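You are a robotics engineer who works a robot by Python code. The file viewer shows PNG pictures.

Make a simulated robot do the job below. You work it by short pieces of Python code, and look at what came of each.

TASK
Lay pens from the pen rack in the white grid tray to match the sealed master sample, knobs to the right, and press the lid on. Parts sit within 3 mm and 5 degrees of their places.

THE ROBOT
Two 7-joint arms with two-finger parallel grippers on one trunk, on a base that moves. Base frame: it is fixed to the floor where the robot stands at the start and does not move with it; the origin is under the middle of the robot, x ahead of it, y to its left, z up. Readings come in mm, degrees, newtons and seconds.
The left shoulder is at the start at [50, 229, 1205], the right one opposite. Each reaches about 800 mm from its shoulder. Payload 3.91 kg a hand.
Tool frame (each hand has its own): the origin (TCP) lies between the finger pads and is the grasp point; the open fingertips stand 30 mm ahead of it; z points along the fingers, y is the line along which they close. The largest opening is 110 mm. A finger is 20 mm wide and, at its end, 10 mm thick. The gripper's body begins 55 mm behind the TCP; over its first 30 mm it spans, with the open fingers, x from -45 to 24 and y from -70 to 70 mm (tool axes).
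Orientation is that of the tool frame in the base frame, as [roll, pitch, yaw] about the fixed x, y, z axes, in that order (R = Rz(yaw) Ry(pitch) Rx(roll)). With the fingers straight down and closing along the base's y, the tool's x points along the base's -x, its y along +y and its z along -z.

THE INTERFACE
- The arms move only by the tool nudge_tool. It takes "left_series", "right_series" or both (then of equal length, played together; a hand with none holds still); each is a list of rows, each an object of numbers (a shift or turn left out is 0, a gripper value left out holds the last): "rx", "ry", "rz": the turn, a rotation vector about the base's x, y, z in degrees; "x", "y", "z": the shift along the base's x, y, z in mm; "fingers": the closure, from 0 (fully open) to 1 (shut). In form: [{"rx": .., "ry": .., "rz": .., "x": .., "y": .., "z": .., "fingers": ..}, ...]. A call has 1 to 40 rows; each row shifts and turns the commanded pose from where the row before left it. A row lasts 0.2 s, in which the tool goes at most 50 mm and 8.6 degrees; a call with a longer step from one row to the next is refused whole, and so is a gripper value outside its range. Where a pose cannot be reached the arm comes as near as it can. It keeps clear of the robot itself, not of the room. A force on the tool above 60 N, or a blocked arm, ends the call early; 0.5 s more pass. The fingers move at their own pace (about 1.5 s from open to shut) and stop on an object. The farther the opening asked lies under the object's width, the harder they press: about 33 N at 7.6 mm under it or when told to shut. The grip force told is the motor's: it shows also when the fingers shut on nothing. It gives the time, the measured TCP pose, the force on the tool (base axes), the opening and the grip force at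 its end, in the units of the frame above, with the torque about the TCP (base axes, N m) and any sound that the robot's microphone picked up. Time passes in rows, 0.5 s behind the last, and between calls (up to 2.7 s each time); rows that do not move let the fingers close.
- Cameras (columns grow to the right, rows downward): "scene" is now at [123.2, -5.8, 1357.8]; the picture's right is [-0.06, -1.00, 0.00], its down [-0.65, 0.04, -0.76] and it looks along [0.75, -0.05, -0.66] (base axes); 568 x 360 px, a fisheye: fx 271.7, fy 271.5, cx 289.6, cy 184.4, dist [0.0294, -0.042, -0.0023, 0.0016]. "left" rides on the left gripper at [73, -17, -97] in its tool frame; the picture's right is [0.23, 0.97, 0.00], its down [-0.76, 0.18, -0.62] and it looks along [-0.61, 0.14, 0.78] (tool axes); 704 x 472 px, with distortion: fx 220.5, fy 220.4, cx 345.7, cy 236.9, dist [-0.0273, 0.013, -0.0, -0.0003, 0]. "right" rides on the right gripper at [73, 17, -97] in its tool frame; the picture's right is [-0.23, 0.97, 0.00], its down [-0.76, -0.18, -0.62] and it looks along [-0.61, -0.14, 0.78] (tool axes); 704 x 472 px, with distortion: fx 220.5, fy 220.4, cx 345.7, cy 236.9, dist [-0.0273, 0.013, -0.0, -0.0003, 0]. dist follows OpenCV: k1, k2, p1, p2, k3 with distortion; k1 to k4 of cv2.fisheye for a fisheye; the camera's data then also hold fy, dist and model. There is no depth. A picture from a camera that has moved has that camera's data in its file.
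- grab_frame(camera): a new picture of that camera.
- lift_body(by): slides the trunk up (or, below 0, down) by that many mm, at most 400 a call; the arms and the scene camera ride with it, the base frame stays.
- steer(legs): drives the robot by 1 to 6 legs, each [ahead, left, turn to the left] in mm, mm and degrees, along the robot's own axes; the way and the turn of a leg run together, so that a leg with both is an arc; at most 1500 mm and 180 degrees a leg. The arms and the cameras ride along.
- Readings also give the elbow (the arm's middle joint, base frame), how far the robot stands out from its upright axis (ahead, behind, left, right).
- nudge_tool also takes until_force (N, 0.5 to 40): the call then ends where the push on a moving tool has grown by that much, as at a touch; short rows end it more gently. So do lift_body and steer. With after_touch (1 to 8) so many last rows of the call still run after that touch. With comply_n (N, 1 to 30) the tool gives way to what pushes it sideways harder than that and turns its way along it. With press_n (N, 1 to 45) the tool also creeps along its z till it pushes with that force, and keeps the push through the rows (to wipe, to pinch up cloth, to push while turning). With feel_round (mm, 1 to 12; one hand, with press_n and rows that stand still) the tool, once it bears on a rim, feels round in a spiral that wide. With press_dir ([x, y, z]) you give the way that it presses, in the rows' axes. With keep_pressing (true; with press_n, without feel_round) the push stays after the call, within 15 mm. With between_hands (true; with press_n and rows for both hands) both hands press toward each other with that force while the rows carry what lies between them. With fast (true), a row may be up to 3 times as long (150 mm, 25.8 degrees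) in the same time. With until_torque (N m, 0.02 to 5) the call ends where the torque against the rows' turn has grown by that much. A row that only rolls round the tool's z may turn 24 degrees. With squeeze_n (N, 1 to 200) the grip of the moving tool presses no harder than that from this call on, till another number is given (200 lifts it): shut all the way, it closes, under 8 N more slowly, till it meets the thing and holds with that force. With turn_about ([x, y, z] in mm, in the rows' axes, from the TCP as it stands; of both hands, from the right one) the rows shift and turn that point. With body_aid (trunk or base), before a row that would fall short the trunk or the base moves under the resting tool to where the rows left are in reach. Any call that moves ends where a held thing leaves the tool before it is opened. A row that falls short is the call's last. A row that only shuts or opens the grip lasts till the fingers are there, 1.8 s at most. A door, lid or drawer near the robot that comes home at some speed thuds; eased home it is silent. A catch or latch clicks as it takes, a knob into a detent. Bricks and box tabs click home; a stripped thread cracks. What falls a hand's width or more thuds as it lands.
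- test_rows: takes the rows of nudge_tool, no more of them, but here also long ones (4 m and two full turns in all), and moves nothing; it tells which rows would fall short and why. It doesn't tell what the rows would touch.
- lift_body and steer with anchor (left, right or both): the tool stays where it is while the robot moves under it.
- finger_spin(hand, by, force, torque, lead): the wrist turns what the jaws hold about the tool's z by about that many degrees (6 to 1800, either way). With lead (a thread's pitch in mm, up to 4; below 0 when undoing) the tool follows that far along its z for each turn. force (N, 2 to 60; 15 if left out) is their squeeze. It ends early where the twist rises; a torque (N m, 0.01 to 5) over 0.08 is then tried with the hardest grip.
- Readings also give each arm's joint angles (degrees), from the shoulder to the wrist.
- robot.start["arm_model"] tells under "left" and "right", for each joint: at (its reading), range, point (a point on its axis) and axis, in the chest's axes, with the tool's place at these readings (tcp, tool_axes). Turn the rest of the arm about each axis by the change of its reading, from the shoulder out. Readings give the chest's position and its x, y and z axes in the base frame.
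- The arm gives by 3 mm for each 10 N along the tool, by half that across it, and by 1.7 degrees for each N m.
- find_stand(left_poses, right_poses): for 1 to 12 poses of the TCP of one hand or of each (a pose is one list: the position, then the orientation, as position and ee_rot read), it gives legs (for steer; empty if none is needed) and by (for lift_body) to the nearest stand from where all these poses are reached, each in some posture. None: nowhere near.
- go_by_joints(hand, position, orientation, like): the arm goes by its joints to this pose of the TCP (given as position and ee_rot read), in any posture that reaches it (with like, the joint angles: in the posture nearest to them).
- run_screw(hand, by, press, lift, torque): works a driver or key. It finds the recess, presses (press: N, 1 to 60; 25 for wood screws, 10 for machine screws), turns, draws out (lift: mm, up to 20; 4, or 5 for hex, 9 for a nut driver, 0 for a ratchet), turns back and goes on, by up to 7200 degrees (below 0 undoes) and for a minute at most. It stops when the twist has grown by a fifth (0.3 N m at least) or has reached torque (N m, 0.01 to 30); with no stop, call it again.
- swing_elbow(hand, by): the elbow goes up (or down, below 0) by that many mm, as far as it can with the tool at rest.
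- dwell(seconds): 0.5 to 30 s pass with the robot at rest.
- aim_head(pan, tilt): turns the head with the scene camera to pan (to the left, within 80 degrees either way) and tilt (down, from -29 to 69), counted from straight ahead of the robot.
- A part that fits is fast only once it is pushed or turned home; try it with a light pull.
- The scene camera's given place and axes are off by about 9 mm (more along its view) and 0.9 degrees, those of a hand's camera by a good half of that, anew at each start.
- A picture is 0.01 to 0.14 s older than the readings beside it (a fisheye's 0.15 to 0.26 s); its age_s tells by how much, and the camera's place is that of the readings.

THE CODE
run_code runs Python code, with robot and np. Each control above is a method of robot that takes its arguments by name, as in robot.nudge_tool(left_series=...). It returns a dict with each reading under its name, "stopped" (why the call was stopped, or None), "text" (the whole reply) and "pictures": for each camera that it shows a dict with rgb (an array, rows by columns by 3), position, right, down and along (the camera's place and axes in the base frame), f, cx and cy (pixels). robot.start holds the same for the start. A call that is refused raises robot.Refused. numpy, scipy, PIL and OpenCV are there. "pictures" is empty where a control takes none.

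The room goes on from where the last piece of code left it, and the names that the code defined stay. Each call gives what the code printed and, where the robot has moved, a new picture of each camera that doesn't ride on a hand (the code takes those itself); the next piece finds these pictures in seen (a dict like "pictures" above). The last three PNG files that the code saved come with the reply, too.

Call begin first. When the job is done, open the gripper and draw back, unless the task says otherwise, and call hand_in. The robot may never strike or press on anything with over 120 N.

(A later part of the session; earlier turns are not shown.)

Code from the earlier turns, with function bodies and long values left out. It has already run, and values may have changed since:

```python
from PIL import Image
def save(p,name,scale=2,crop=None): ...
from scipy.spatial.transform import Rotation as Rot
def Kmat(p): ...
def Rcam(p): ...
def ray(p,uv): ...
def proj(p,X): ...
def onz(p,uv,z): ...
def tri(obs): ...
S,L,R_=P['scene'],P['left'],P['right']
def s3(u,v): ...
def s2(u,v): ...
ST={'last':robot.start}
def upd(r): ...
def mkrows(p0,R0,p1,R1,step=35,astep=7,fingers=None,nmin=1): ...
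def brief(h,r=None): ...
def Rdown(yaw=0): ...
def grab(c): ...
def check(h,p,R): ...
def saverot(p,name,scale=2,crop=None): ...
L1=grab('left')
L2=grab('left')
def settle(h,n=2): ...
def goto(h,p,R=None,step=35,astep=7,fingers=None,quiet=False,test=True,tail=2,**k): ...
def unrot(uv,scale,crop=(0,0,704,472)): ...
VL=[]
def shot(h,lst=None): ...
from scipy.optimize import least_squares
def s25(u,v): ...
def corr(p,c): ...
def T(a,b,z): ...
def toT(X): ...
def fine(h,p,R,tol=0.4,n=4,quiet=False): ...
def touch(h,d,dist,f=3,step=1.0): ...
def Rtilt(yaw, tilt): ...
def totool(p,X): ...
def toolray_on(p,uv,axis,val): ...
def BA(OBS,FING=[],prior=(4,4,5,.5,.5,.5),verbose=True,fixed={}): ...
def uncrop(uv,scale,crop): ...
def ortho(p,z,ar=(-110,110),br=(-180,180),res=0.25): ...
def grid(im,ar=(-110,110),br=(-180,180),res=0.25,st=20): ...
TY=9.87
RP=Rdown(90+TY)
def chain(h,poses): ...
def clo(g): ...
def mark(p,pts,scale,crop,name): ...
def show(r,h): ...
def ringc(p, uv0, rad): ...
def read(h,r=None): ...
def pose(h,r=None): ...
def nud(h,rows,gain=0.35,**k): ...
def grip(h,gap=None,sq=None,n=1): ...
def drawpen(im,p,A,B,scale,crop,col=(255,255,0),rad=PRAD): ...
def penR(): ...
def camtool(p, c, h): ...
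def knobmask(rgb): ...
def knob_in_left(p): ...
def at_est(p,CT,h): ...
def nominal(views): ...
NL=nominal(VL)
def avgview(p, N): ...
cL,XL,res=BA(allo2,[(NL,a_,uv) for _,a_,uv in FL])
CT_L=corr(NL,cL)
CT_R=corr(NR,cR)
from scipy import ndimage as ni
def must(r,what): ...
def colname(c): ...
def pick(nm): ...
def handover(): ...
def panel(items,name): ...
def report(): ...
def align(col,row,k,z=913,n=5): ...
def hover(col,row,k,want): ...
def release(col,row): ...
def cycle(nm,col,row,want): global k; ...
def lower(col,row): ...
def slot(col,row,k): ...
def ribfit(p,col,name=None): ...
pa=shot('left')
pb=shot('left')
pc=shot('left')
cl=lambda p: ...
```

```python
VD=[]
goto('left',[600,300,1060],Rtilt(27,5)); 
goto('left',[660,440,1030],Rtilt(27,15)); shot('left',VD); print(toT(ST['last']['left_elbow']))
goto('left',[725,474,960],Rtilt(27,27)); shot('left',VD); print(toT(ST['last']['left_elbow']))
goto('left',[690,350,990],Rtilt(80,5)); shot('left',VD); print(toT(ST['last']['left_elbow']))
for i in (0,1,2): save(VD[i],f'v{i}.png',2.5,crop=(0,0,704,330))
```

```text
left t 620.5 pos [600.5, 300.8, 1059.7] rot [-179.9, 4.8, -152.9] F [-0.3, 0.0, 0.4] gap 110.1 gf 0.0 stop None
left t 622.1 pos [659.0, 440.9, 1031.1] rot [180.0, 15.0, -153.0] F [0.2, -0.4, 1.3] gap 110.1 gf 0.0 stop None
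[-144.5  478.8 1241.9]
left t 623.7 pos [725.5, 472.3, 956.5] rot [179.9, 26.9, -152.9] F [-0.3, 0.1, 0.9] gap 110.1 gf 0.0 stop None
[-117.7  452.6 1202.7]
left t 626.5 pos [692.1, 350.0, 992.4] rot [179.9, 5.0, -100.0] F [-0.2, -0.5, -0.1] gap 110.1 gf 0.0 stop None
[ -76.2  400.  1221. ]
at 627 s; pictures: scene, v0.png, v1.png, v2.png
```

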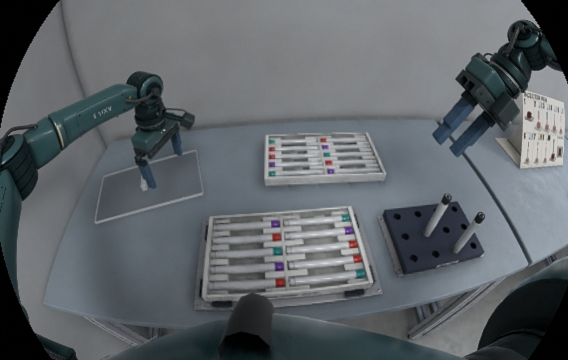

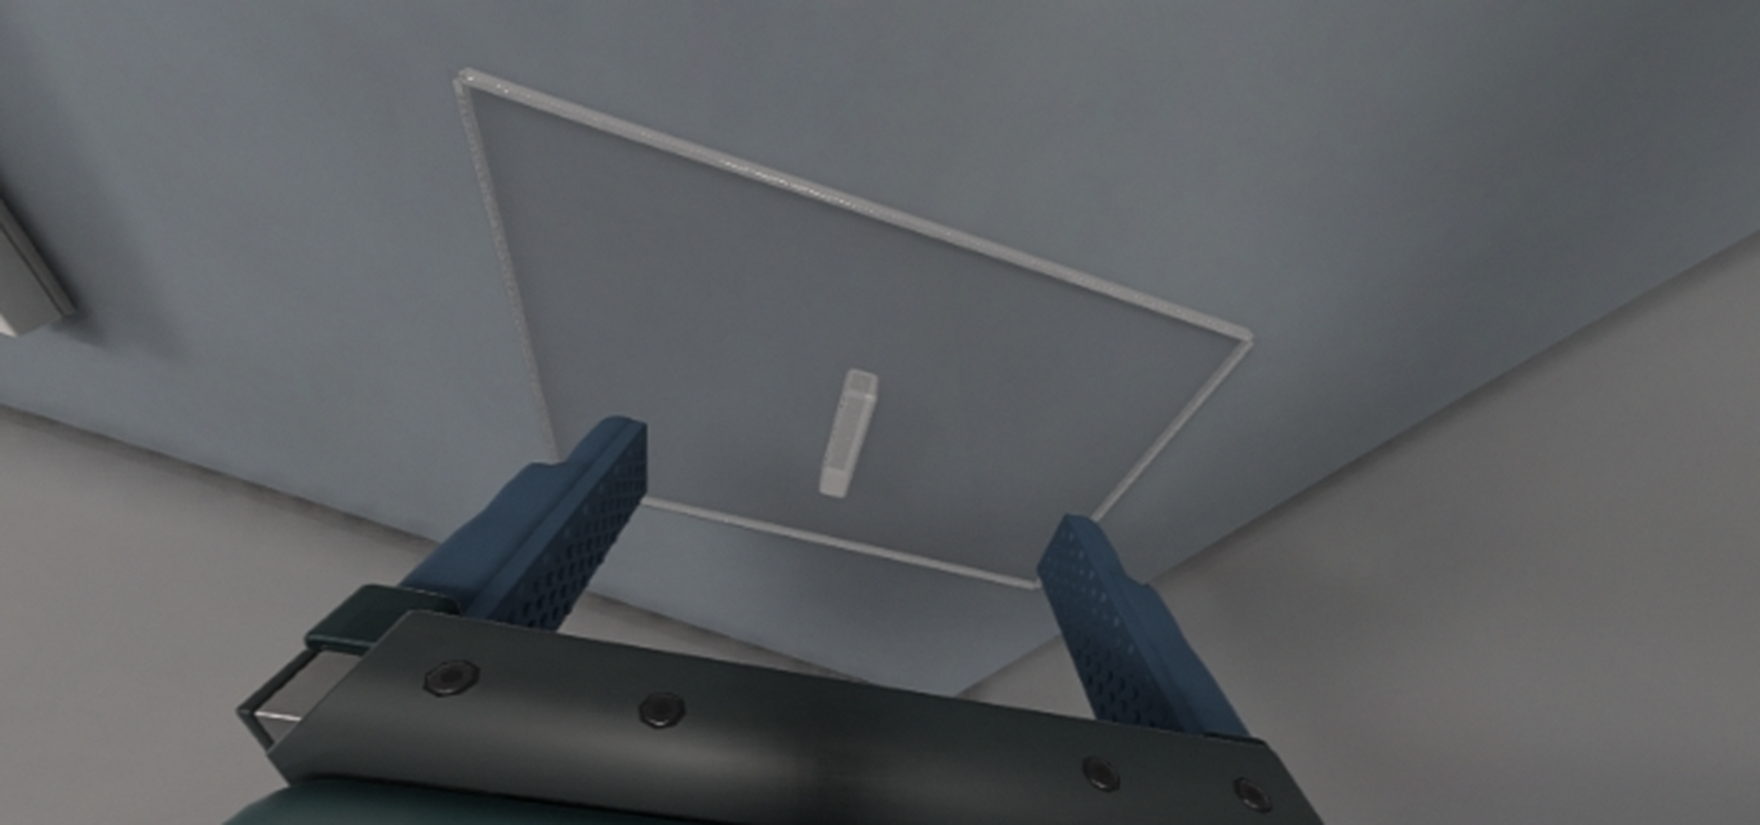

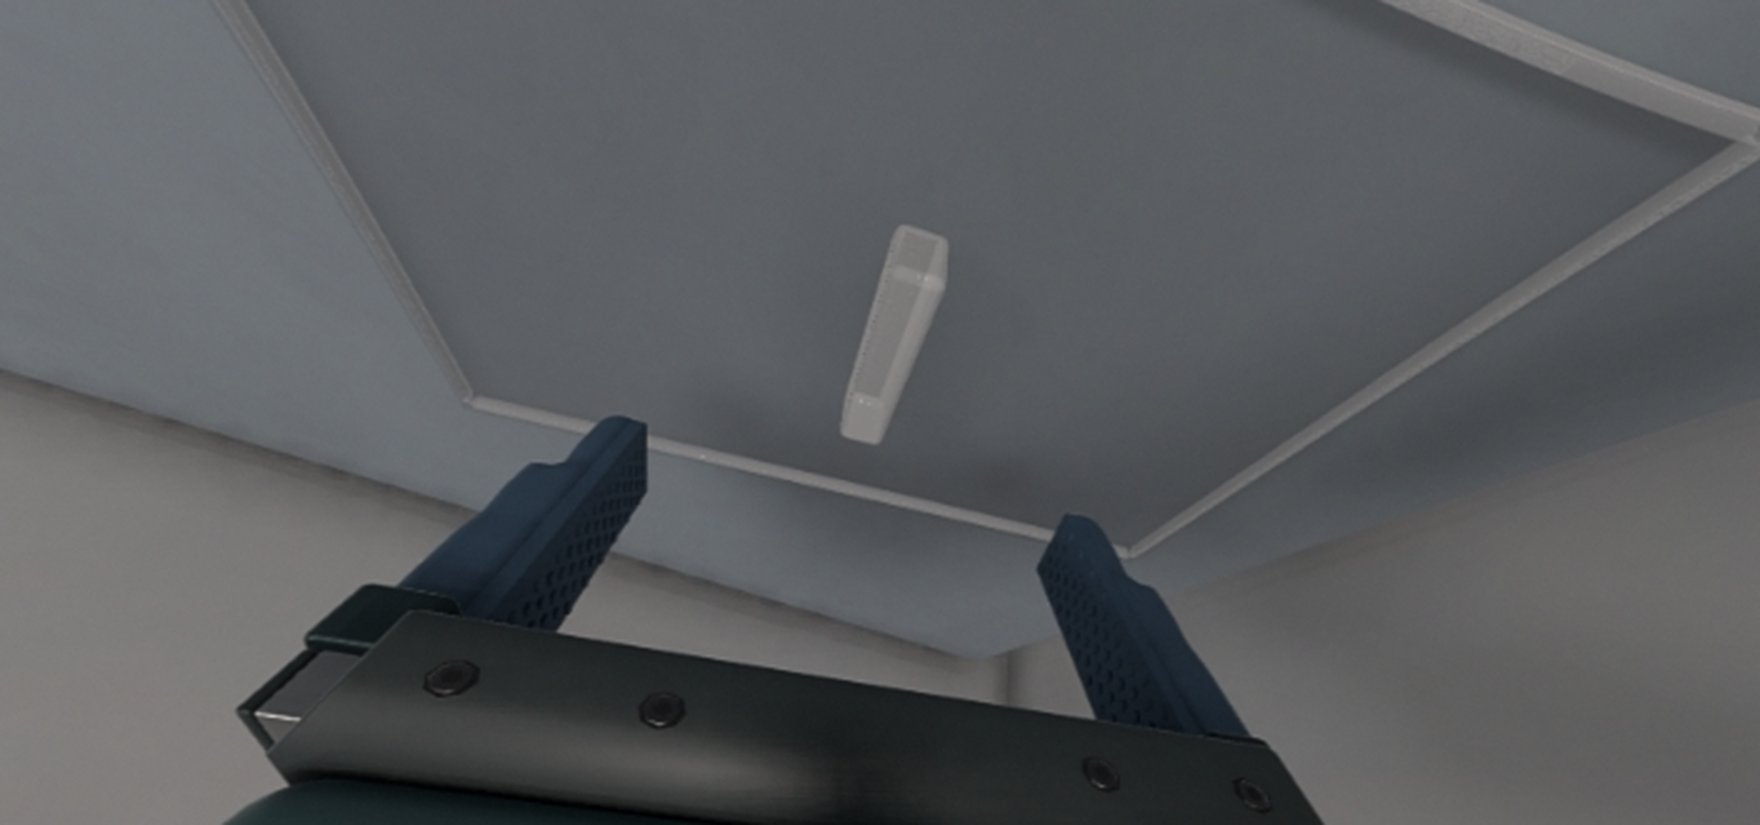

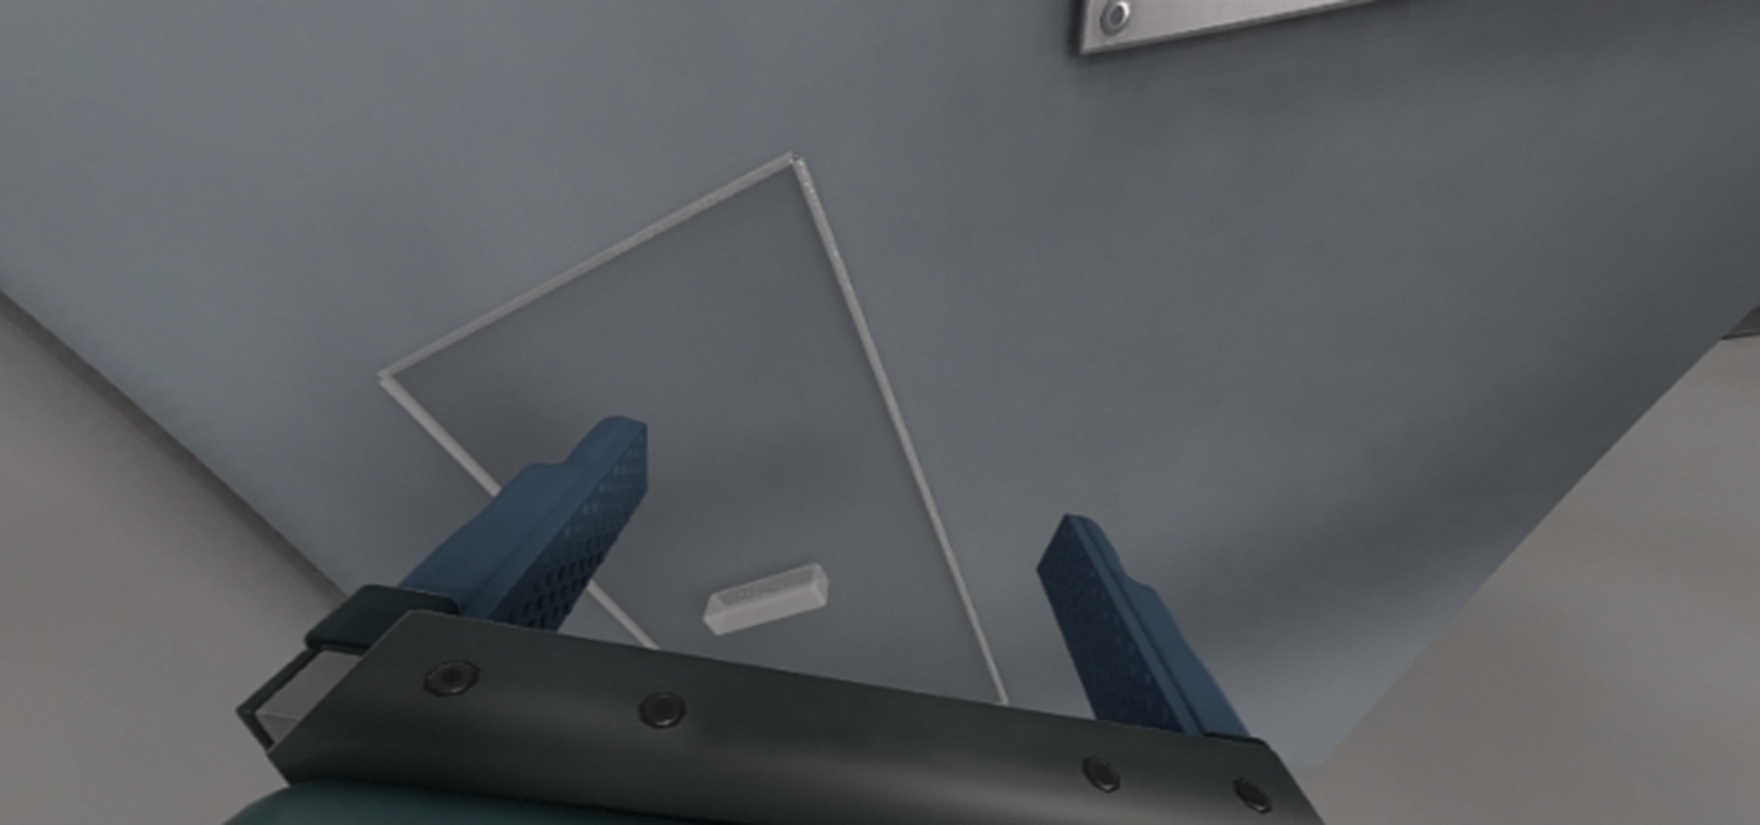

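```python
goto('left',[700,330,925],Rtilt(60,10)); shot('left',VD)
save(VD[3],'v3.png',2.5,crop=(0,0,704,330))
panel([(VD[0],8,(315,135,365,210)),(VD[1],7,(325,80,395,190)),(VD[2],8,(270,210,345,265))],'a.png')
panel([(VD[0],10,(170,15,215,60)),(VD[0],10,(475,115,520,160)),(VD[2],10,(295,45,340,90)),(VD[2],10,(140,130,185,175))],'b.png')
```

```text
left t 628.2 pos [700.3, 329.8, 926.8] rot [-179.8, 10.0, -119.9] F [-0.3, 0.2, 0.6] gap 110.1 gf 0.1 stop None
at 629 s; pictures: scene, v3.png, a.png, b.png
```

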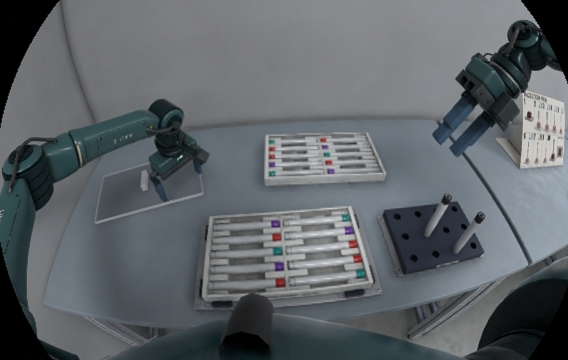

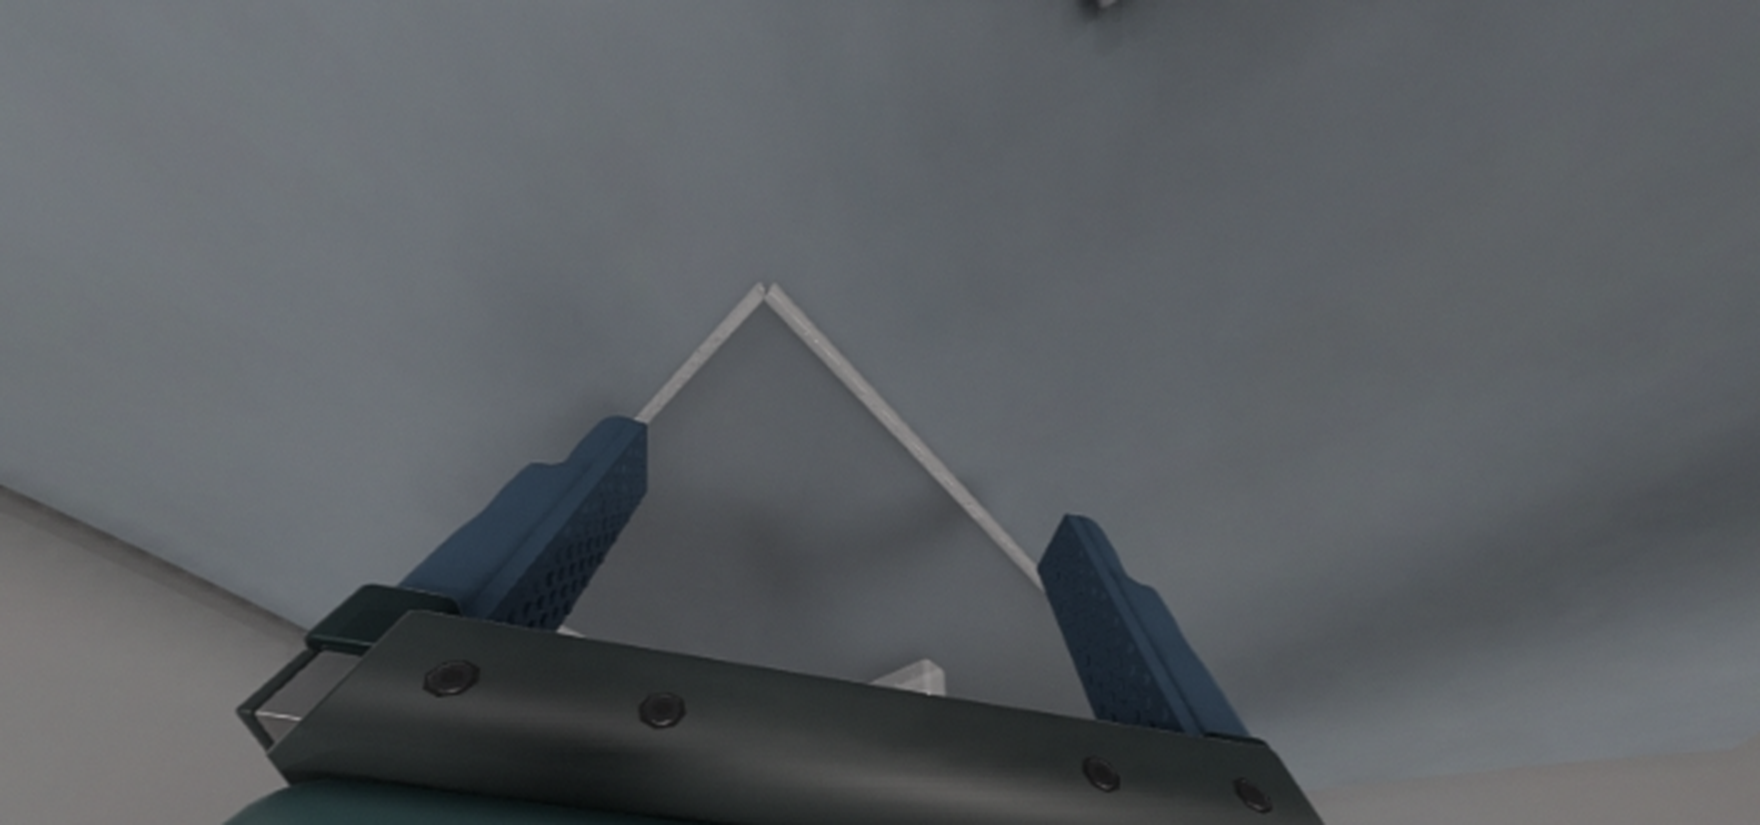

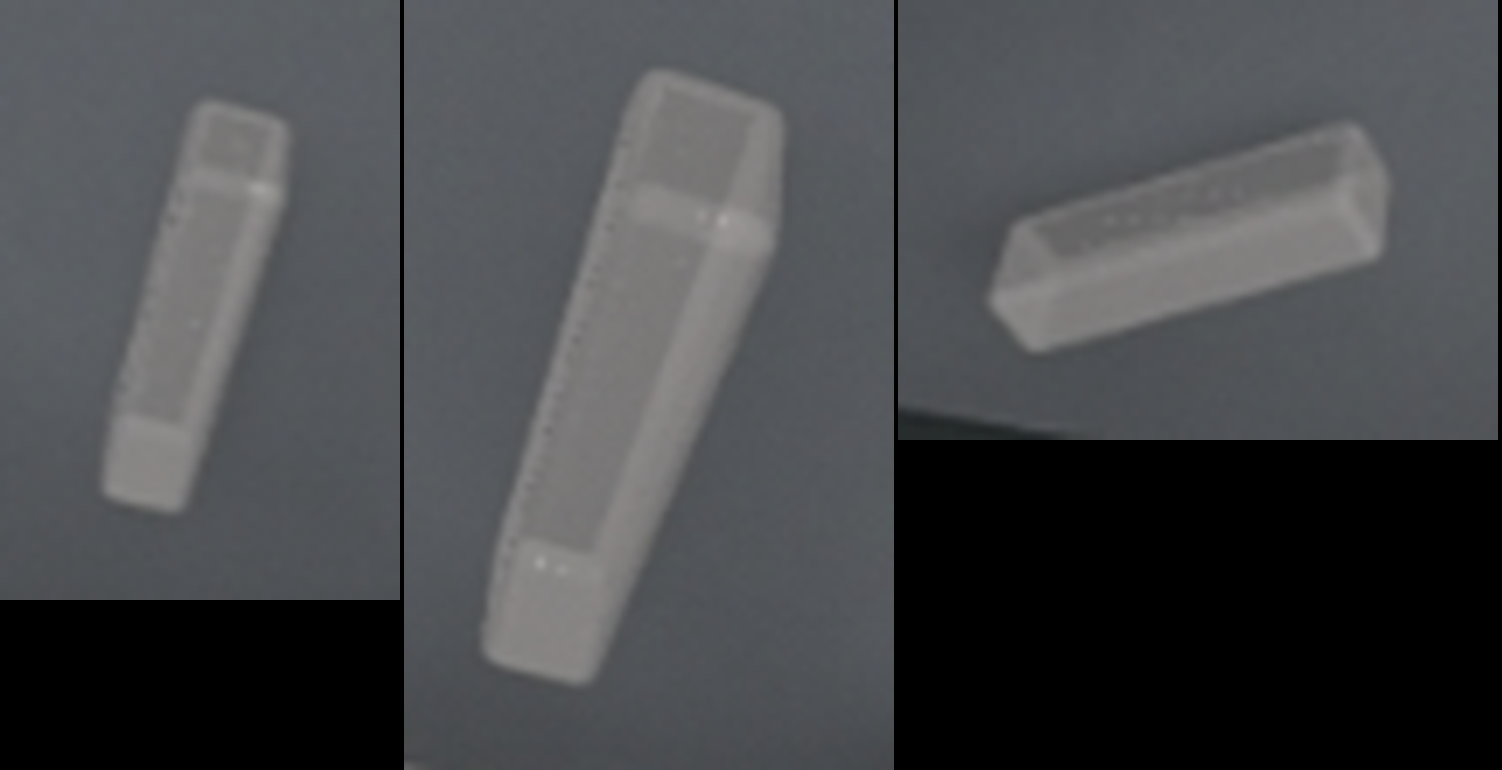

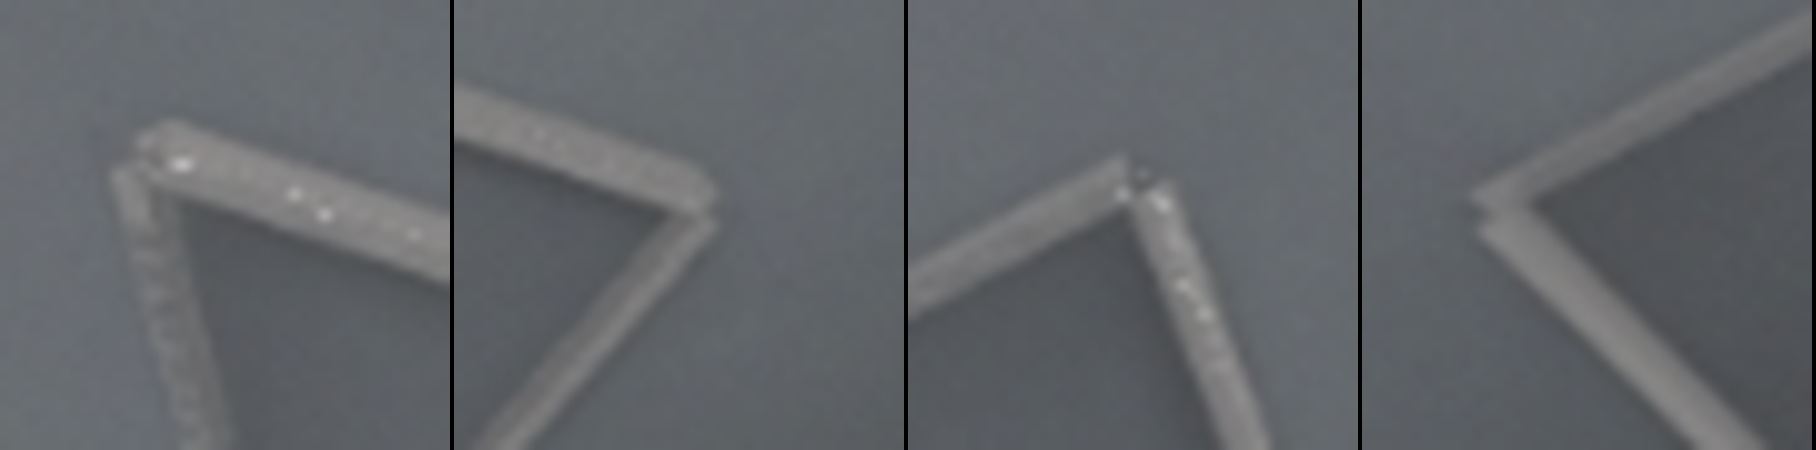

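```python
def best(p): return corr(avgview(p,NL),cL)
QD=[best(p) for p in VD]
def lidpt(x,u,v,z=None):
    t=np.radians(x[2]); u=np.asarray(u,float);v=np.asarray(v,float)
    return np.stack([x[0]+u*np.cos(t)-v*np.sin(t),x[1]+u*np.sin(t)+v*np.cos(t),np.broadcast_to(x[5] if z is None else z,np.broadcast(u,v).shape)],-1)
def bodymask(p):
    im=p['rgb'].astype(int); m=np.ones(im.shape[:2],bool)
    vv,uu=np.mgrid[:472,:704]; m&=vv<(243+(uu-165)*0.152)-3
    blue=(im[...,2]-im[...,0])>26; m&=~ni.binary_dilation(ni.binary_opening(blue),iterations=5)
    return m
def ridges(q,x,w=9):
    g=ni.gaussian_filter(q['rgb'][...,0].astype(float),0.6); m=bodymask(q); out=[]
    for side,(su,sv) in enumerate(((1,0),(-1,0),(0,1),(0,-1))):
        for s in np.linspace(-.92,.92,30):
            f=lambda s:proj(q,lidpt(x,su*x[3] if su else s*x[3],sv*x[4] if sv else s*x[4]))
            c=f(s); d=f(s+.01)-c; d/=np.linalg.norm(d); n=np.array([-d[1],d[0]])
            ts=np.arange(-w,w+.01,.25); P_=c+ts[:,None]*n
            if (P_<2).any() or (P_[:,0]>701).any() or (P_[:,1]>469).any() or not m[P_[:,1].astype(int),P_[:,0].astype(int)].all(): continue
            pr=ni.map_coordinates(g,[P_[:,1],P_[:,0]],order=1); bg=max(pr[:6].mean(),pr[-6:].mean()); 
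            if pr.max()-bg<12: continue
            ww=np.clip((pr-bg)/(pr.max()-bg)-.3,0,.3); t=(ww*ts).sum()/ww.sum()
            out.append((side,c+t*n))
    return out
def lidfit(Q,x0,free=range(6),w=(14,9,8)):
    x=np.array(x0,float); free=list(free)
    for ww in w:
        R_=[(q,ridges(q,x,ww)) for q in Q]
        rays=[(q['position'],ray(q,[uv for _,uv in r]),np.array([s for s,_ in r])) for q,r in R_ if len(r)>1]
        def f(y):
            xx=x.copy();xx[free]=y; t=np.radians(xx[2]); eu=np.array([np.cos(t),np.sin(t),0]);ev=np.array([-np.sin(t),np.cos(t),0]); C=np.array([xx[0],xx[1],xx[5]]); out=[]
            for o,d,s in rays:
                P0=C+np.array([eu*xx[3],-eu*xx[3],ev*xx[4],-ev*xx[4]])[s]; D=np.array([ev,ev,eu,eu])[s]
                n=np.cross(d,D);n/=np.linalg.norm(n,axis=1)[:,None]; out.append(((P0-o)*n).sum(1))
            return np.concatenate(out)
        s=least_squares(f,x[free],loss='soft_l1',f_scale=.5); x[free]=s.x
    print('lid',np.round(x,2).tolist(),'rms',s.fun.std(),'n',[np.bincount(r[2],minlength=4).tolist() for r in rays])
    return x
cs=dict(NR=tri([(QD[0],s25(463,78)),(QD[2],s25(795,160)),(QD[3],s25(766,293))]),NL=tri([(QD[0],s25(1248,340)),(QD[1],s25(1755,138))]),FR=tri([(QD[1],s25(470,402)),(QD[2],s25(385,378))]),FL=tri([(QD[0],s25(1038,585)),(QD[1],s25(1130,554))]))
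print(cs)
C=np.mean([v[0] for v in cs.values()],0)
xl=lidfit(QD,[C[0],C[1],27,100,166,857])
def pv(i,uv):
    off,sc,cr=[(0,8,(315,135)),(404,7,(325,80)),(898,8,(270,210))][i]; return (QD[i],uncrop((uv[0]-off,uv[1]),sc,cr))
def tolid(X):
    t=np.radians(xl[2]);d=X-np.array([xl[0],xl[1],0]);return np.array([d[0]*np.cos(t)+d[1]*np.sin(t),-d[0]*np.sin(t)+d[1]*np.cos(t),d[2]])
for nm,o in dict(near_bot_R=[pv(0,(198,98)),pv(1,(648,66)),pv(2,(1357,118))],near_top_L=[pv(0,(270,192)),pv(1,(735,228)),pv(2,(1383,255))],far_top_L=[pv(0,(183,515)),pv(1,(592,688)),pv(2,(1033,355))],far_top_R=[pv(0,(100,495)),pv(1,(480,655)),pv(2,(988,300))]).items():
    X,e=tri(o); print(nm,tolid(X),e)
```

```text
{'NR': (array([719.1, 290.2, 854.4]), [0.7, 0.4, 0.4]), 'NL': (array([580.1, 592.2, 855. ]), [0.4, 0.4]), 'FR': (array([898.3, 373.7, 856.4]), [0.7, 0.7]), 'FL': (array([760.8, 678.8, 853.7]), [0.8, 0.8])}
lid [739.23, 482.08, 24.79, 100.38, 167.41, 855.91] rms 0.6825657697691201 n [[26, 30, 19, 0], [24, 6, 30, 0], [7, 28, 0, 14], [0, 13, 0, 9]]
near_bot_R [-32.7  -6.8 859.8] [0.7, 0.6, 1.0]
near_top_L [-34.6   4.1 882.2] [0.9, 0.8, 0.6]
far_top_L [ 35.4   8.1 879.2] [0.4, 0.5, 0.8]
far_top_R [ 34.6  -7.2 879.6] [0.6, 0.1, 0.7]
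at 629 s; pictures: none, as the robot has not moved
```

```python
TILT=22
RG=Rtilt(xl[2],TILT); zt=RG.apply([0,0,1])
pc_=lidpt(xl,0,0,873.5); PG=pc_-23*zt; print(PG)
print(chain('left',[(PG+[0,0,60],RG),(PG,RG),(PG+[0,0,100],RG),(T(-8.6,0,1000),Rtilt(TY,TILT)),(T(-8.6,0,920),Rtilt(TY,TILT))]))
goto('left',[700,350,975],Rtilt(45,15),fingers=clo(50))
goto('left',PG+[0,0,55],RG,step=25)
goto('left',PG+[0,0,30],RG,step=10)
pq=shot('left')
def boxpts(x,z0=860,z1=880):
    return [lidpt(x,u,v,z) for u in(-35,35) for v in(-7,7) for z in(z0,z1)]
mark(best(pq),boxpts(xl),4,(250,60,450,280),'a.png');
```

```text
[731.4 478.5 894.8]
every row is in reach
left t 630.1 pos [701.1, 351.9, 974.4] rot [180.0, 15.1, -135.1] F [0.1, 0.2, 0.0] gap 70.7 gf 0.1 stop None
left t 632.1 pos [728.9, 478.9, 948.9] rot [-180.0, 21.9, -155.2] F [0.2, 0.0, 0.9] gap 50.1 gf 0.1 stop None
left t 633.1 pos [732.6, 478.0, 923.7] rot [179.9, 22.1, -154.9] F [-0.2, 0.5, 0.7] gap 50.1 gf 0.1 stop None
at 634 s; pictures: scene, a.png
```

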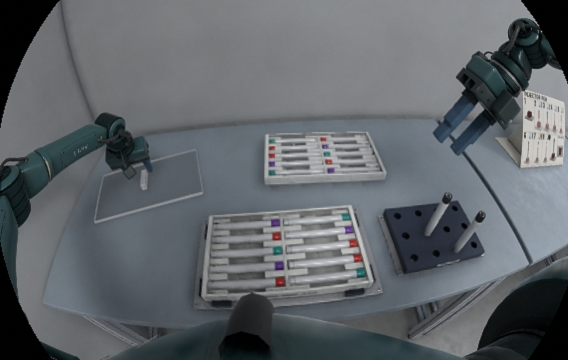

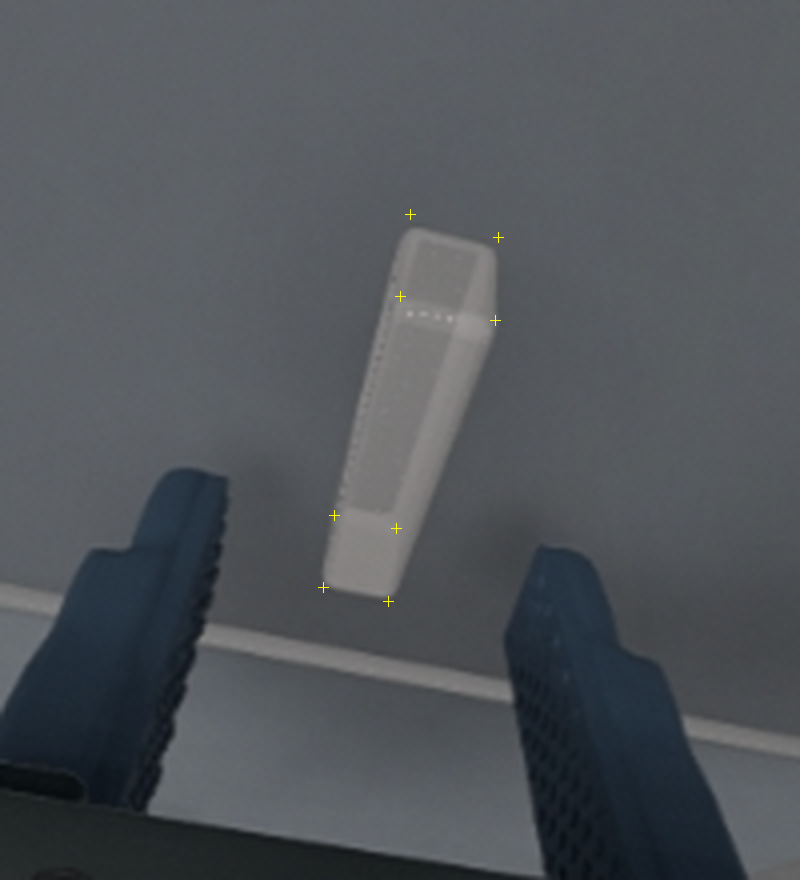

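```python
r=goto('left',PG,RG,step=4,until_force=3)
r=grip('left',sq=32,n=3); print(r['left_mean force'],r['left_wrist_torque'])
pg=shot('left')
p0,_=pose('left')
r=goto('left',p0+[0,0,25],RG,step=4,until_force=12)
pu=shot('left'); print(ST['last']['left_mean force'],ST['last']['left_wrist_torque'])
save(pg,'a.png',2.5,crop=(0,0,704,330)); save(pu,'b.png',2.5,crop=(0,0,704,330))
```

```text
left t 635.8 pos [730.6, 476.7, 896.0] rot [180.0, 21.9, -155.6] F [-0.2, -0.6, -1.5] gap 50.1 gf 0.0 stop None
left t 637.4 pos [730.5, 476.9, 896.1] rot [180.0, 21.8, -155.5] F [-0.2, 0.0, -0.6] gap 15.2 gf 34.0 stop None
[-0.11, 0.27, 0.27] [-0.08, 0.01, 0.0]
left t 639.9 pos [730.1, 478.5, 921.9] rot [179.9, 21.7, -155.6] F [-0.6, 0.1, -0.9] gap 15.2 gf 32.9 stop None
[0.03, -0.22, -1.55] [0.0, 0.0, 0.01]
at 640 s; pictures: scene, a.png, b.png
```

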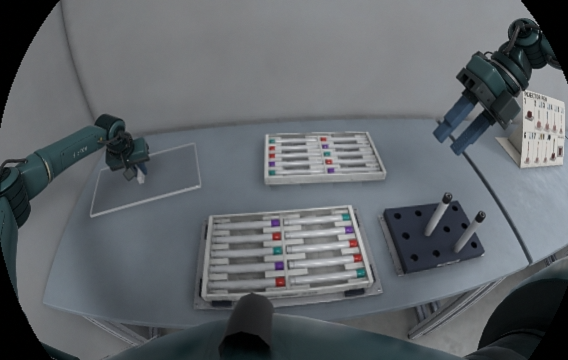

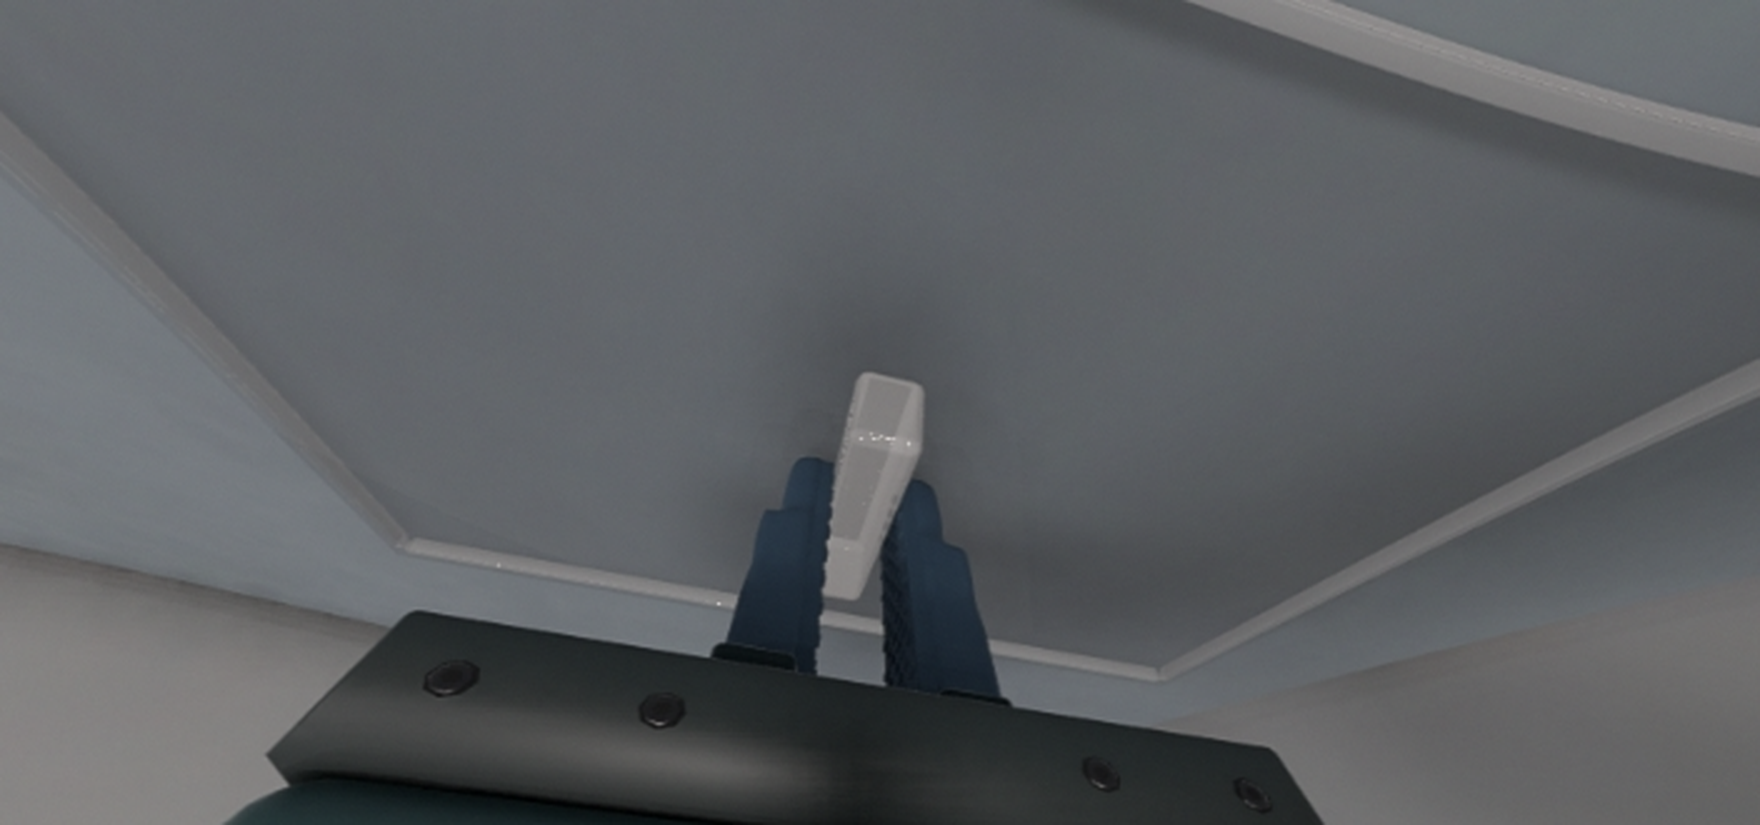

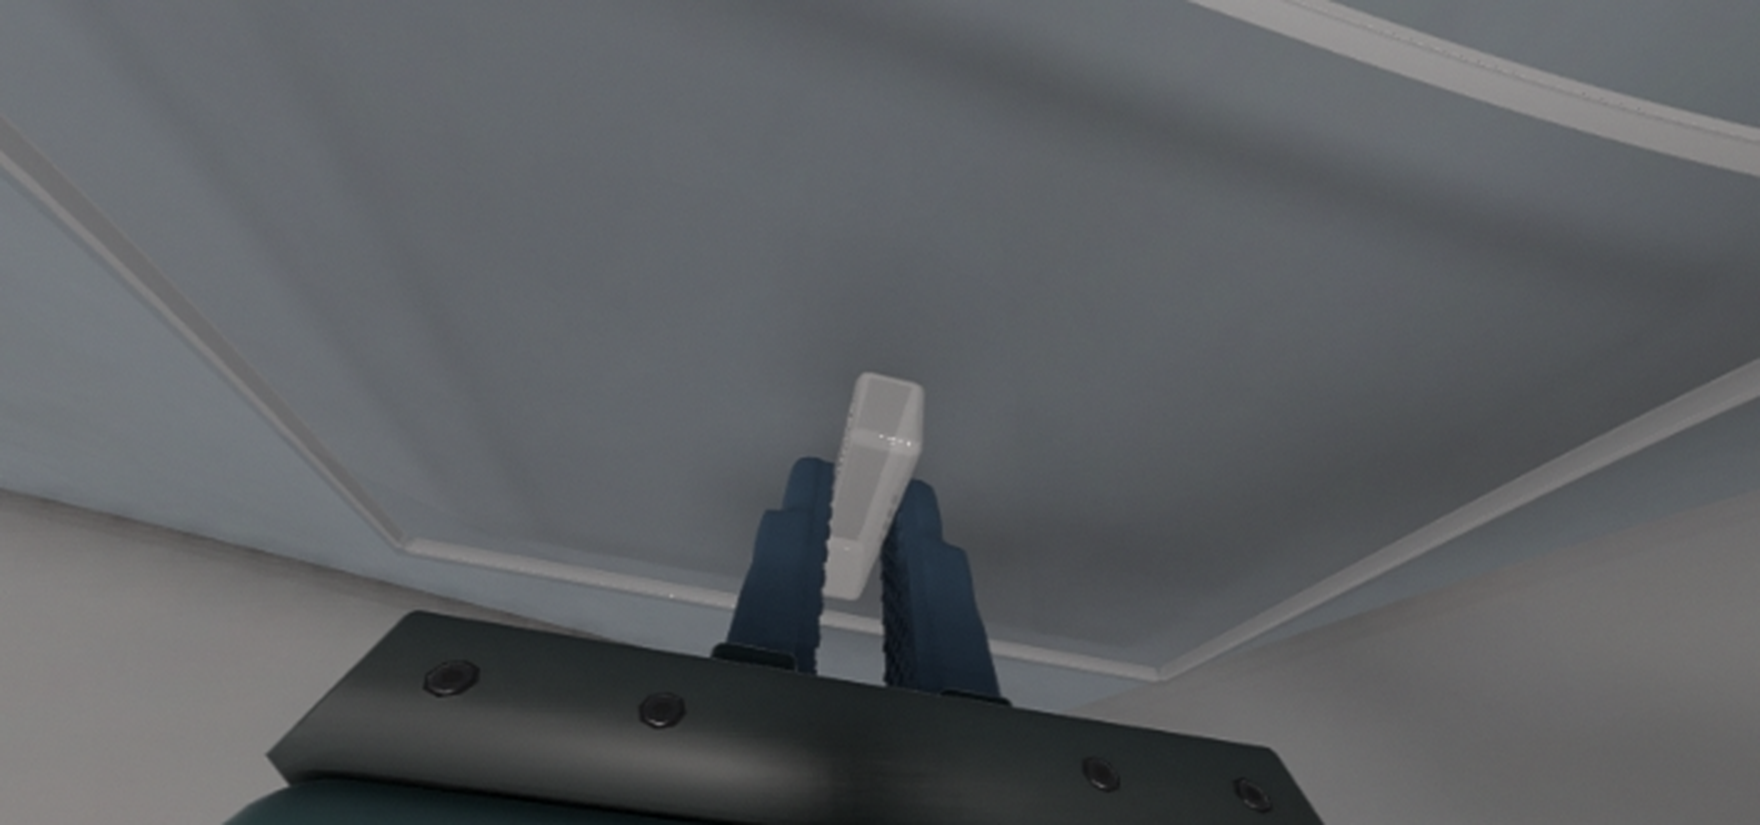

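```python
qg=at_est(pg,CT_L,'left')
xg=lidfit([qg],xl,free=(0,1,2),w=(20,18))
xg2=lidfit([qg],xl,free=(0,1,2,5),w=(20,18))
tg,Rg=pg['tool']
LID_t=Rg.inv().apply(np.array([xg2[0],xg2[1],xg2[5]])-tg); LID_R=Rg.inv()*Rot.from_euler('z',xg2[2],degrees=True)
def toolfor(a,b,z,yaw=0):
    R=Rot.from_euler('z',TY+yaw,degrees=True)*LID_R.inv(); return T(a,b,z)-R.apply(LID_t),R
print(LID_t,toolfor(0,0,888))
p0,_=pose('left')
goto('left',p0+[-10,-5,60],RG,step=12)
pt,Rt_=toolfor(0,0,945); goto('left',pt,Rt_,step=18,astep=3)
pt,Rt_=toolfor(0,0,903); goto('left',pt,Rt_,step=8,until_force=4)
ph=shot('left'); save(ph,'a.png',2.5,crop=(0,0,704,330))
```

```text
lid [740.39, 476.97, 24.02, 100.38, 167.41, 855.91] rms 0.3889343002449987 n [[12, 4, 21, 0]]
lid [740.72, 481.49, 25.12, 100.38, 167.41, 853.68] rms 0.2576578719457462 n [[13, 5, 20, 0]]
[ 6.1 -0.7 42.4] (array([543.1,  51.5, 929.6]), Rotation.from_matrix(array([[-0.9, -0.2,  0.4],
                            [-0.2,  1. ,  0.1],
                            [-0.4,  0. , -0.9]])))
left t 642.1 pos [719.4, 474.2, 980.3] rot [180.0, 21.8, -155.0] F [-0.5, 0.0, -2.1] gap 15.2 gf 33.5 stop None
left t 647.9 pos [542.4, 52.0, 986.0] rot [179.8, 22.1, -170.2] F [0.1, -0.1, -2.0] gap 15.2 gf 32.3 stop None
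left t 650.1 pos [543.9, 51.0, 944.2] rot [179.8, 22.2, -170.2] F [0.6, 0.1, -1.3] gap 15.2 gf 32.8 stop None
at 651 s; pictures: scene, a.png
```

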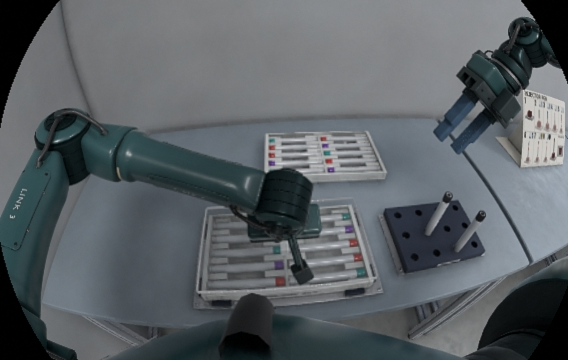

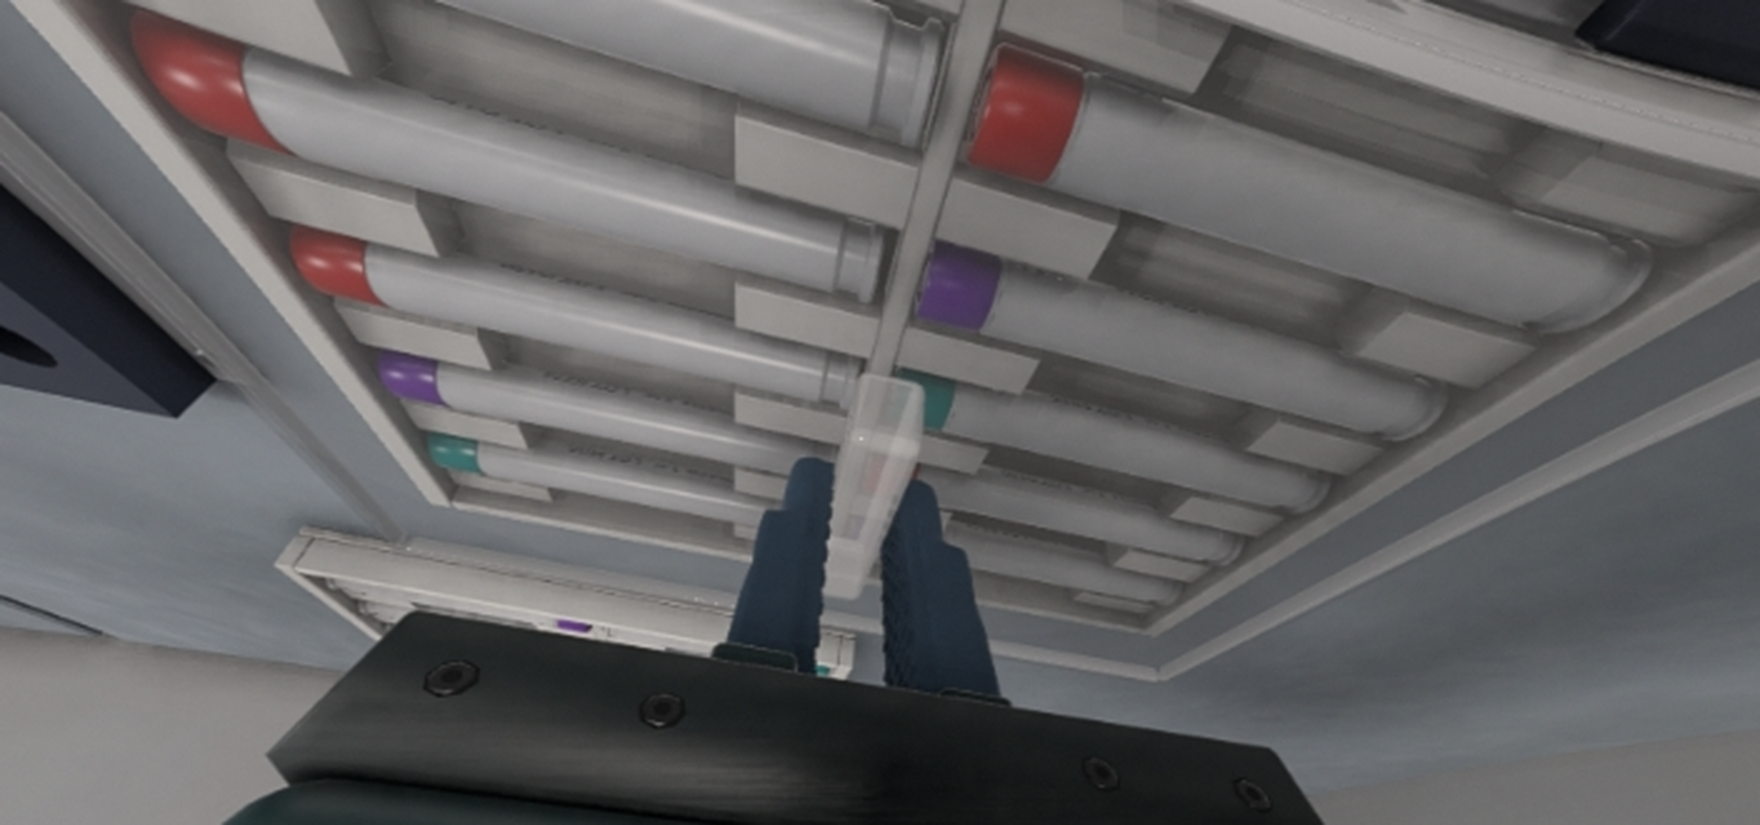

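```python
pt,Rt_=toolfor(0,0,893); goto('left',pt,Rt_,step=3,until_force=3)
goto('right',T(0,-260,1120),Rdown(TY-135),step=25,fingers=0)
goto('right',T(0,-245,1080),Rdown(TY-90),step=25)
goto('right',T(0,-232,1010),Rtilt(TY-90,-20),step=15,until_force=5)
ph=shot('left'); pr=shot('right')
save(ph,'a.png',2.5,crop=(0,0,704,330)); save(pr,'b.png',2.5,crop=(0,0,704,330))
Image.fromarray(grid(ortho(at_est(pr,CT_R,'right'),886,ar=(-120,120),br=(-200,-100),res=0.2),ar=(-120,120),br=(-200,-100),res=0.2,st=10)).save('c.png')
```

```text
left t 652.0 pos [544.0, 51.8, 932.8] rot [-179.5, 22.0, -170.5] F [0.3, 0.7, -1.7] gap 15.2 gf 33.0 stop None
right t 654.1 pos [595.5, -204.1, 1119.0] rot [179.8, 0.1, 54.9] F [0.0, 0.1, 0.1] gap 109.8 gf 0.1 stop None
right t 656.1 pos [593.7, -189.0, 1081.3] rot [-179.9, 0.1, 100.1] F [0.2, -0.3, -0.2] gap 109.8 gf 0.0 stop None
right t 659.5 pos [593.2, -177.2, 1009.7] rot [179.8, -20.1, 99.9] F [0.5, -0.1, -0.1] gap 109.8 gf 0.0 stop None
at 661 s; pictures: scene, a.png, b.png, c.png
```

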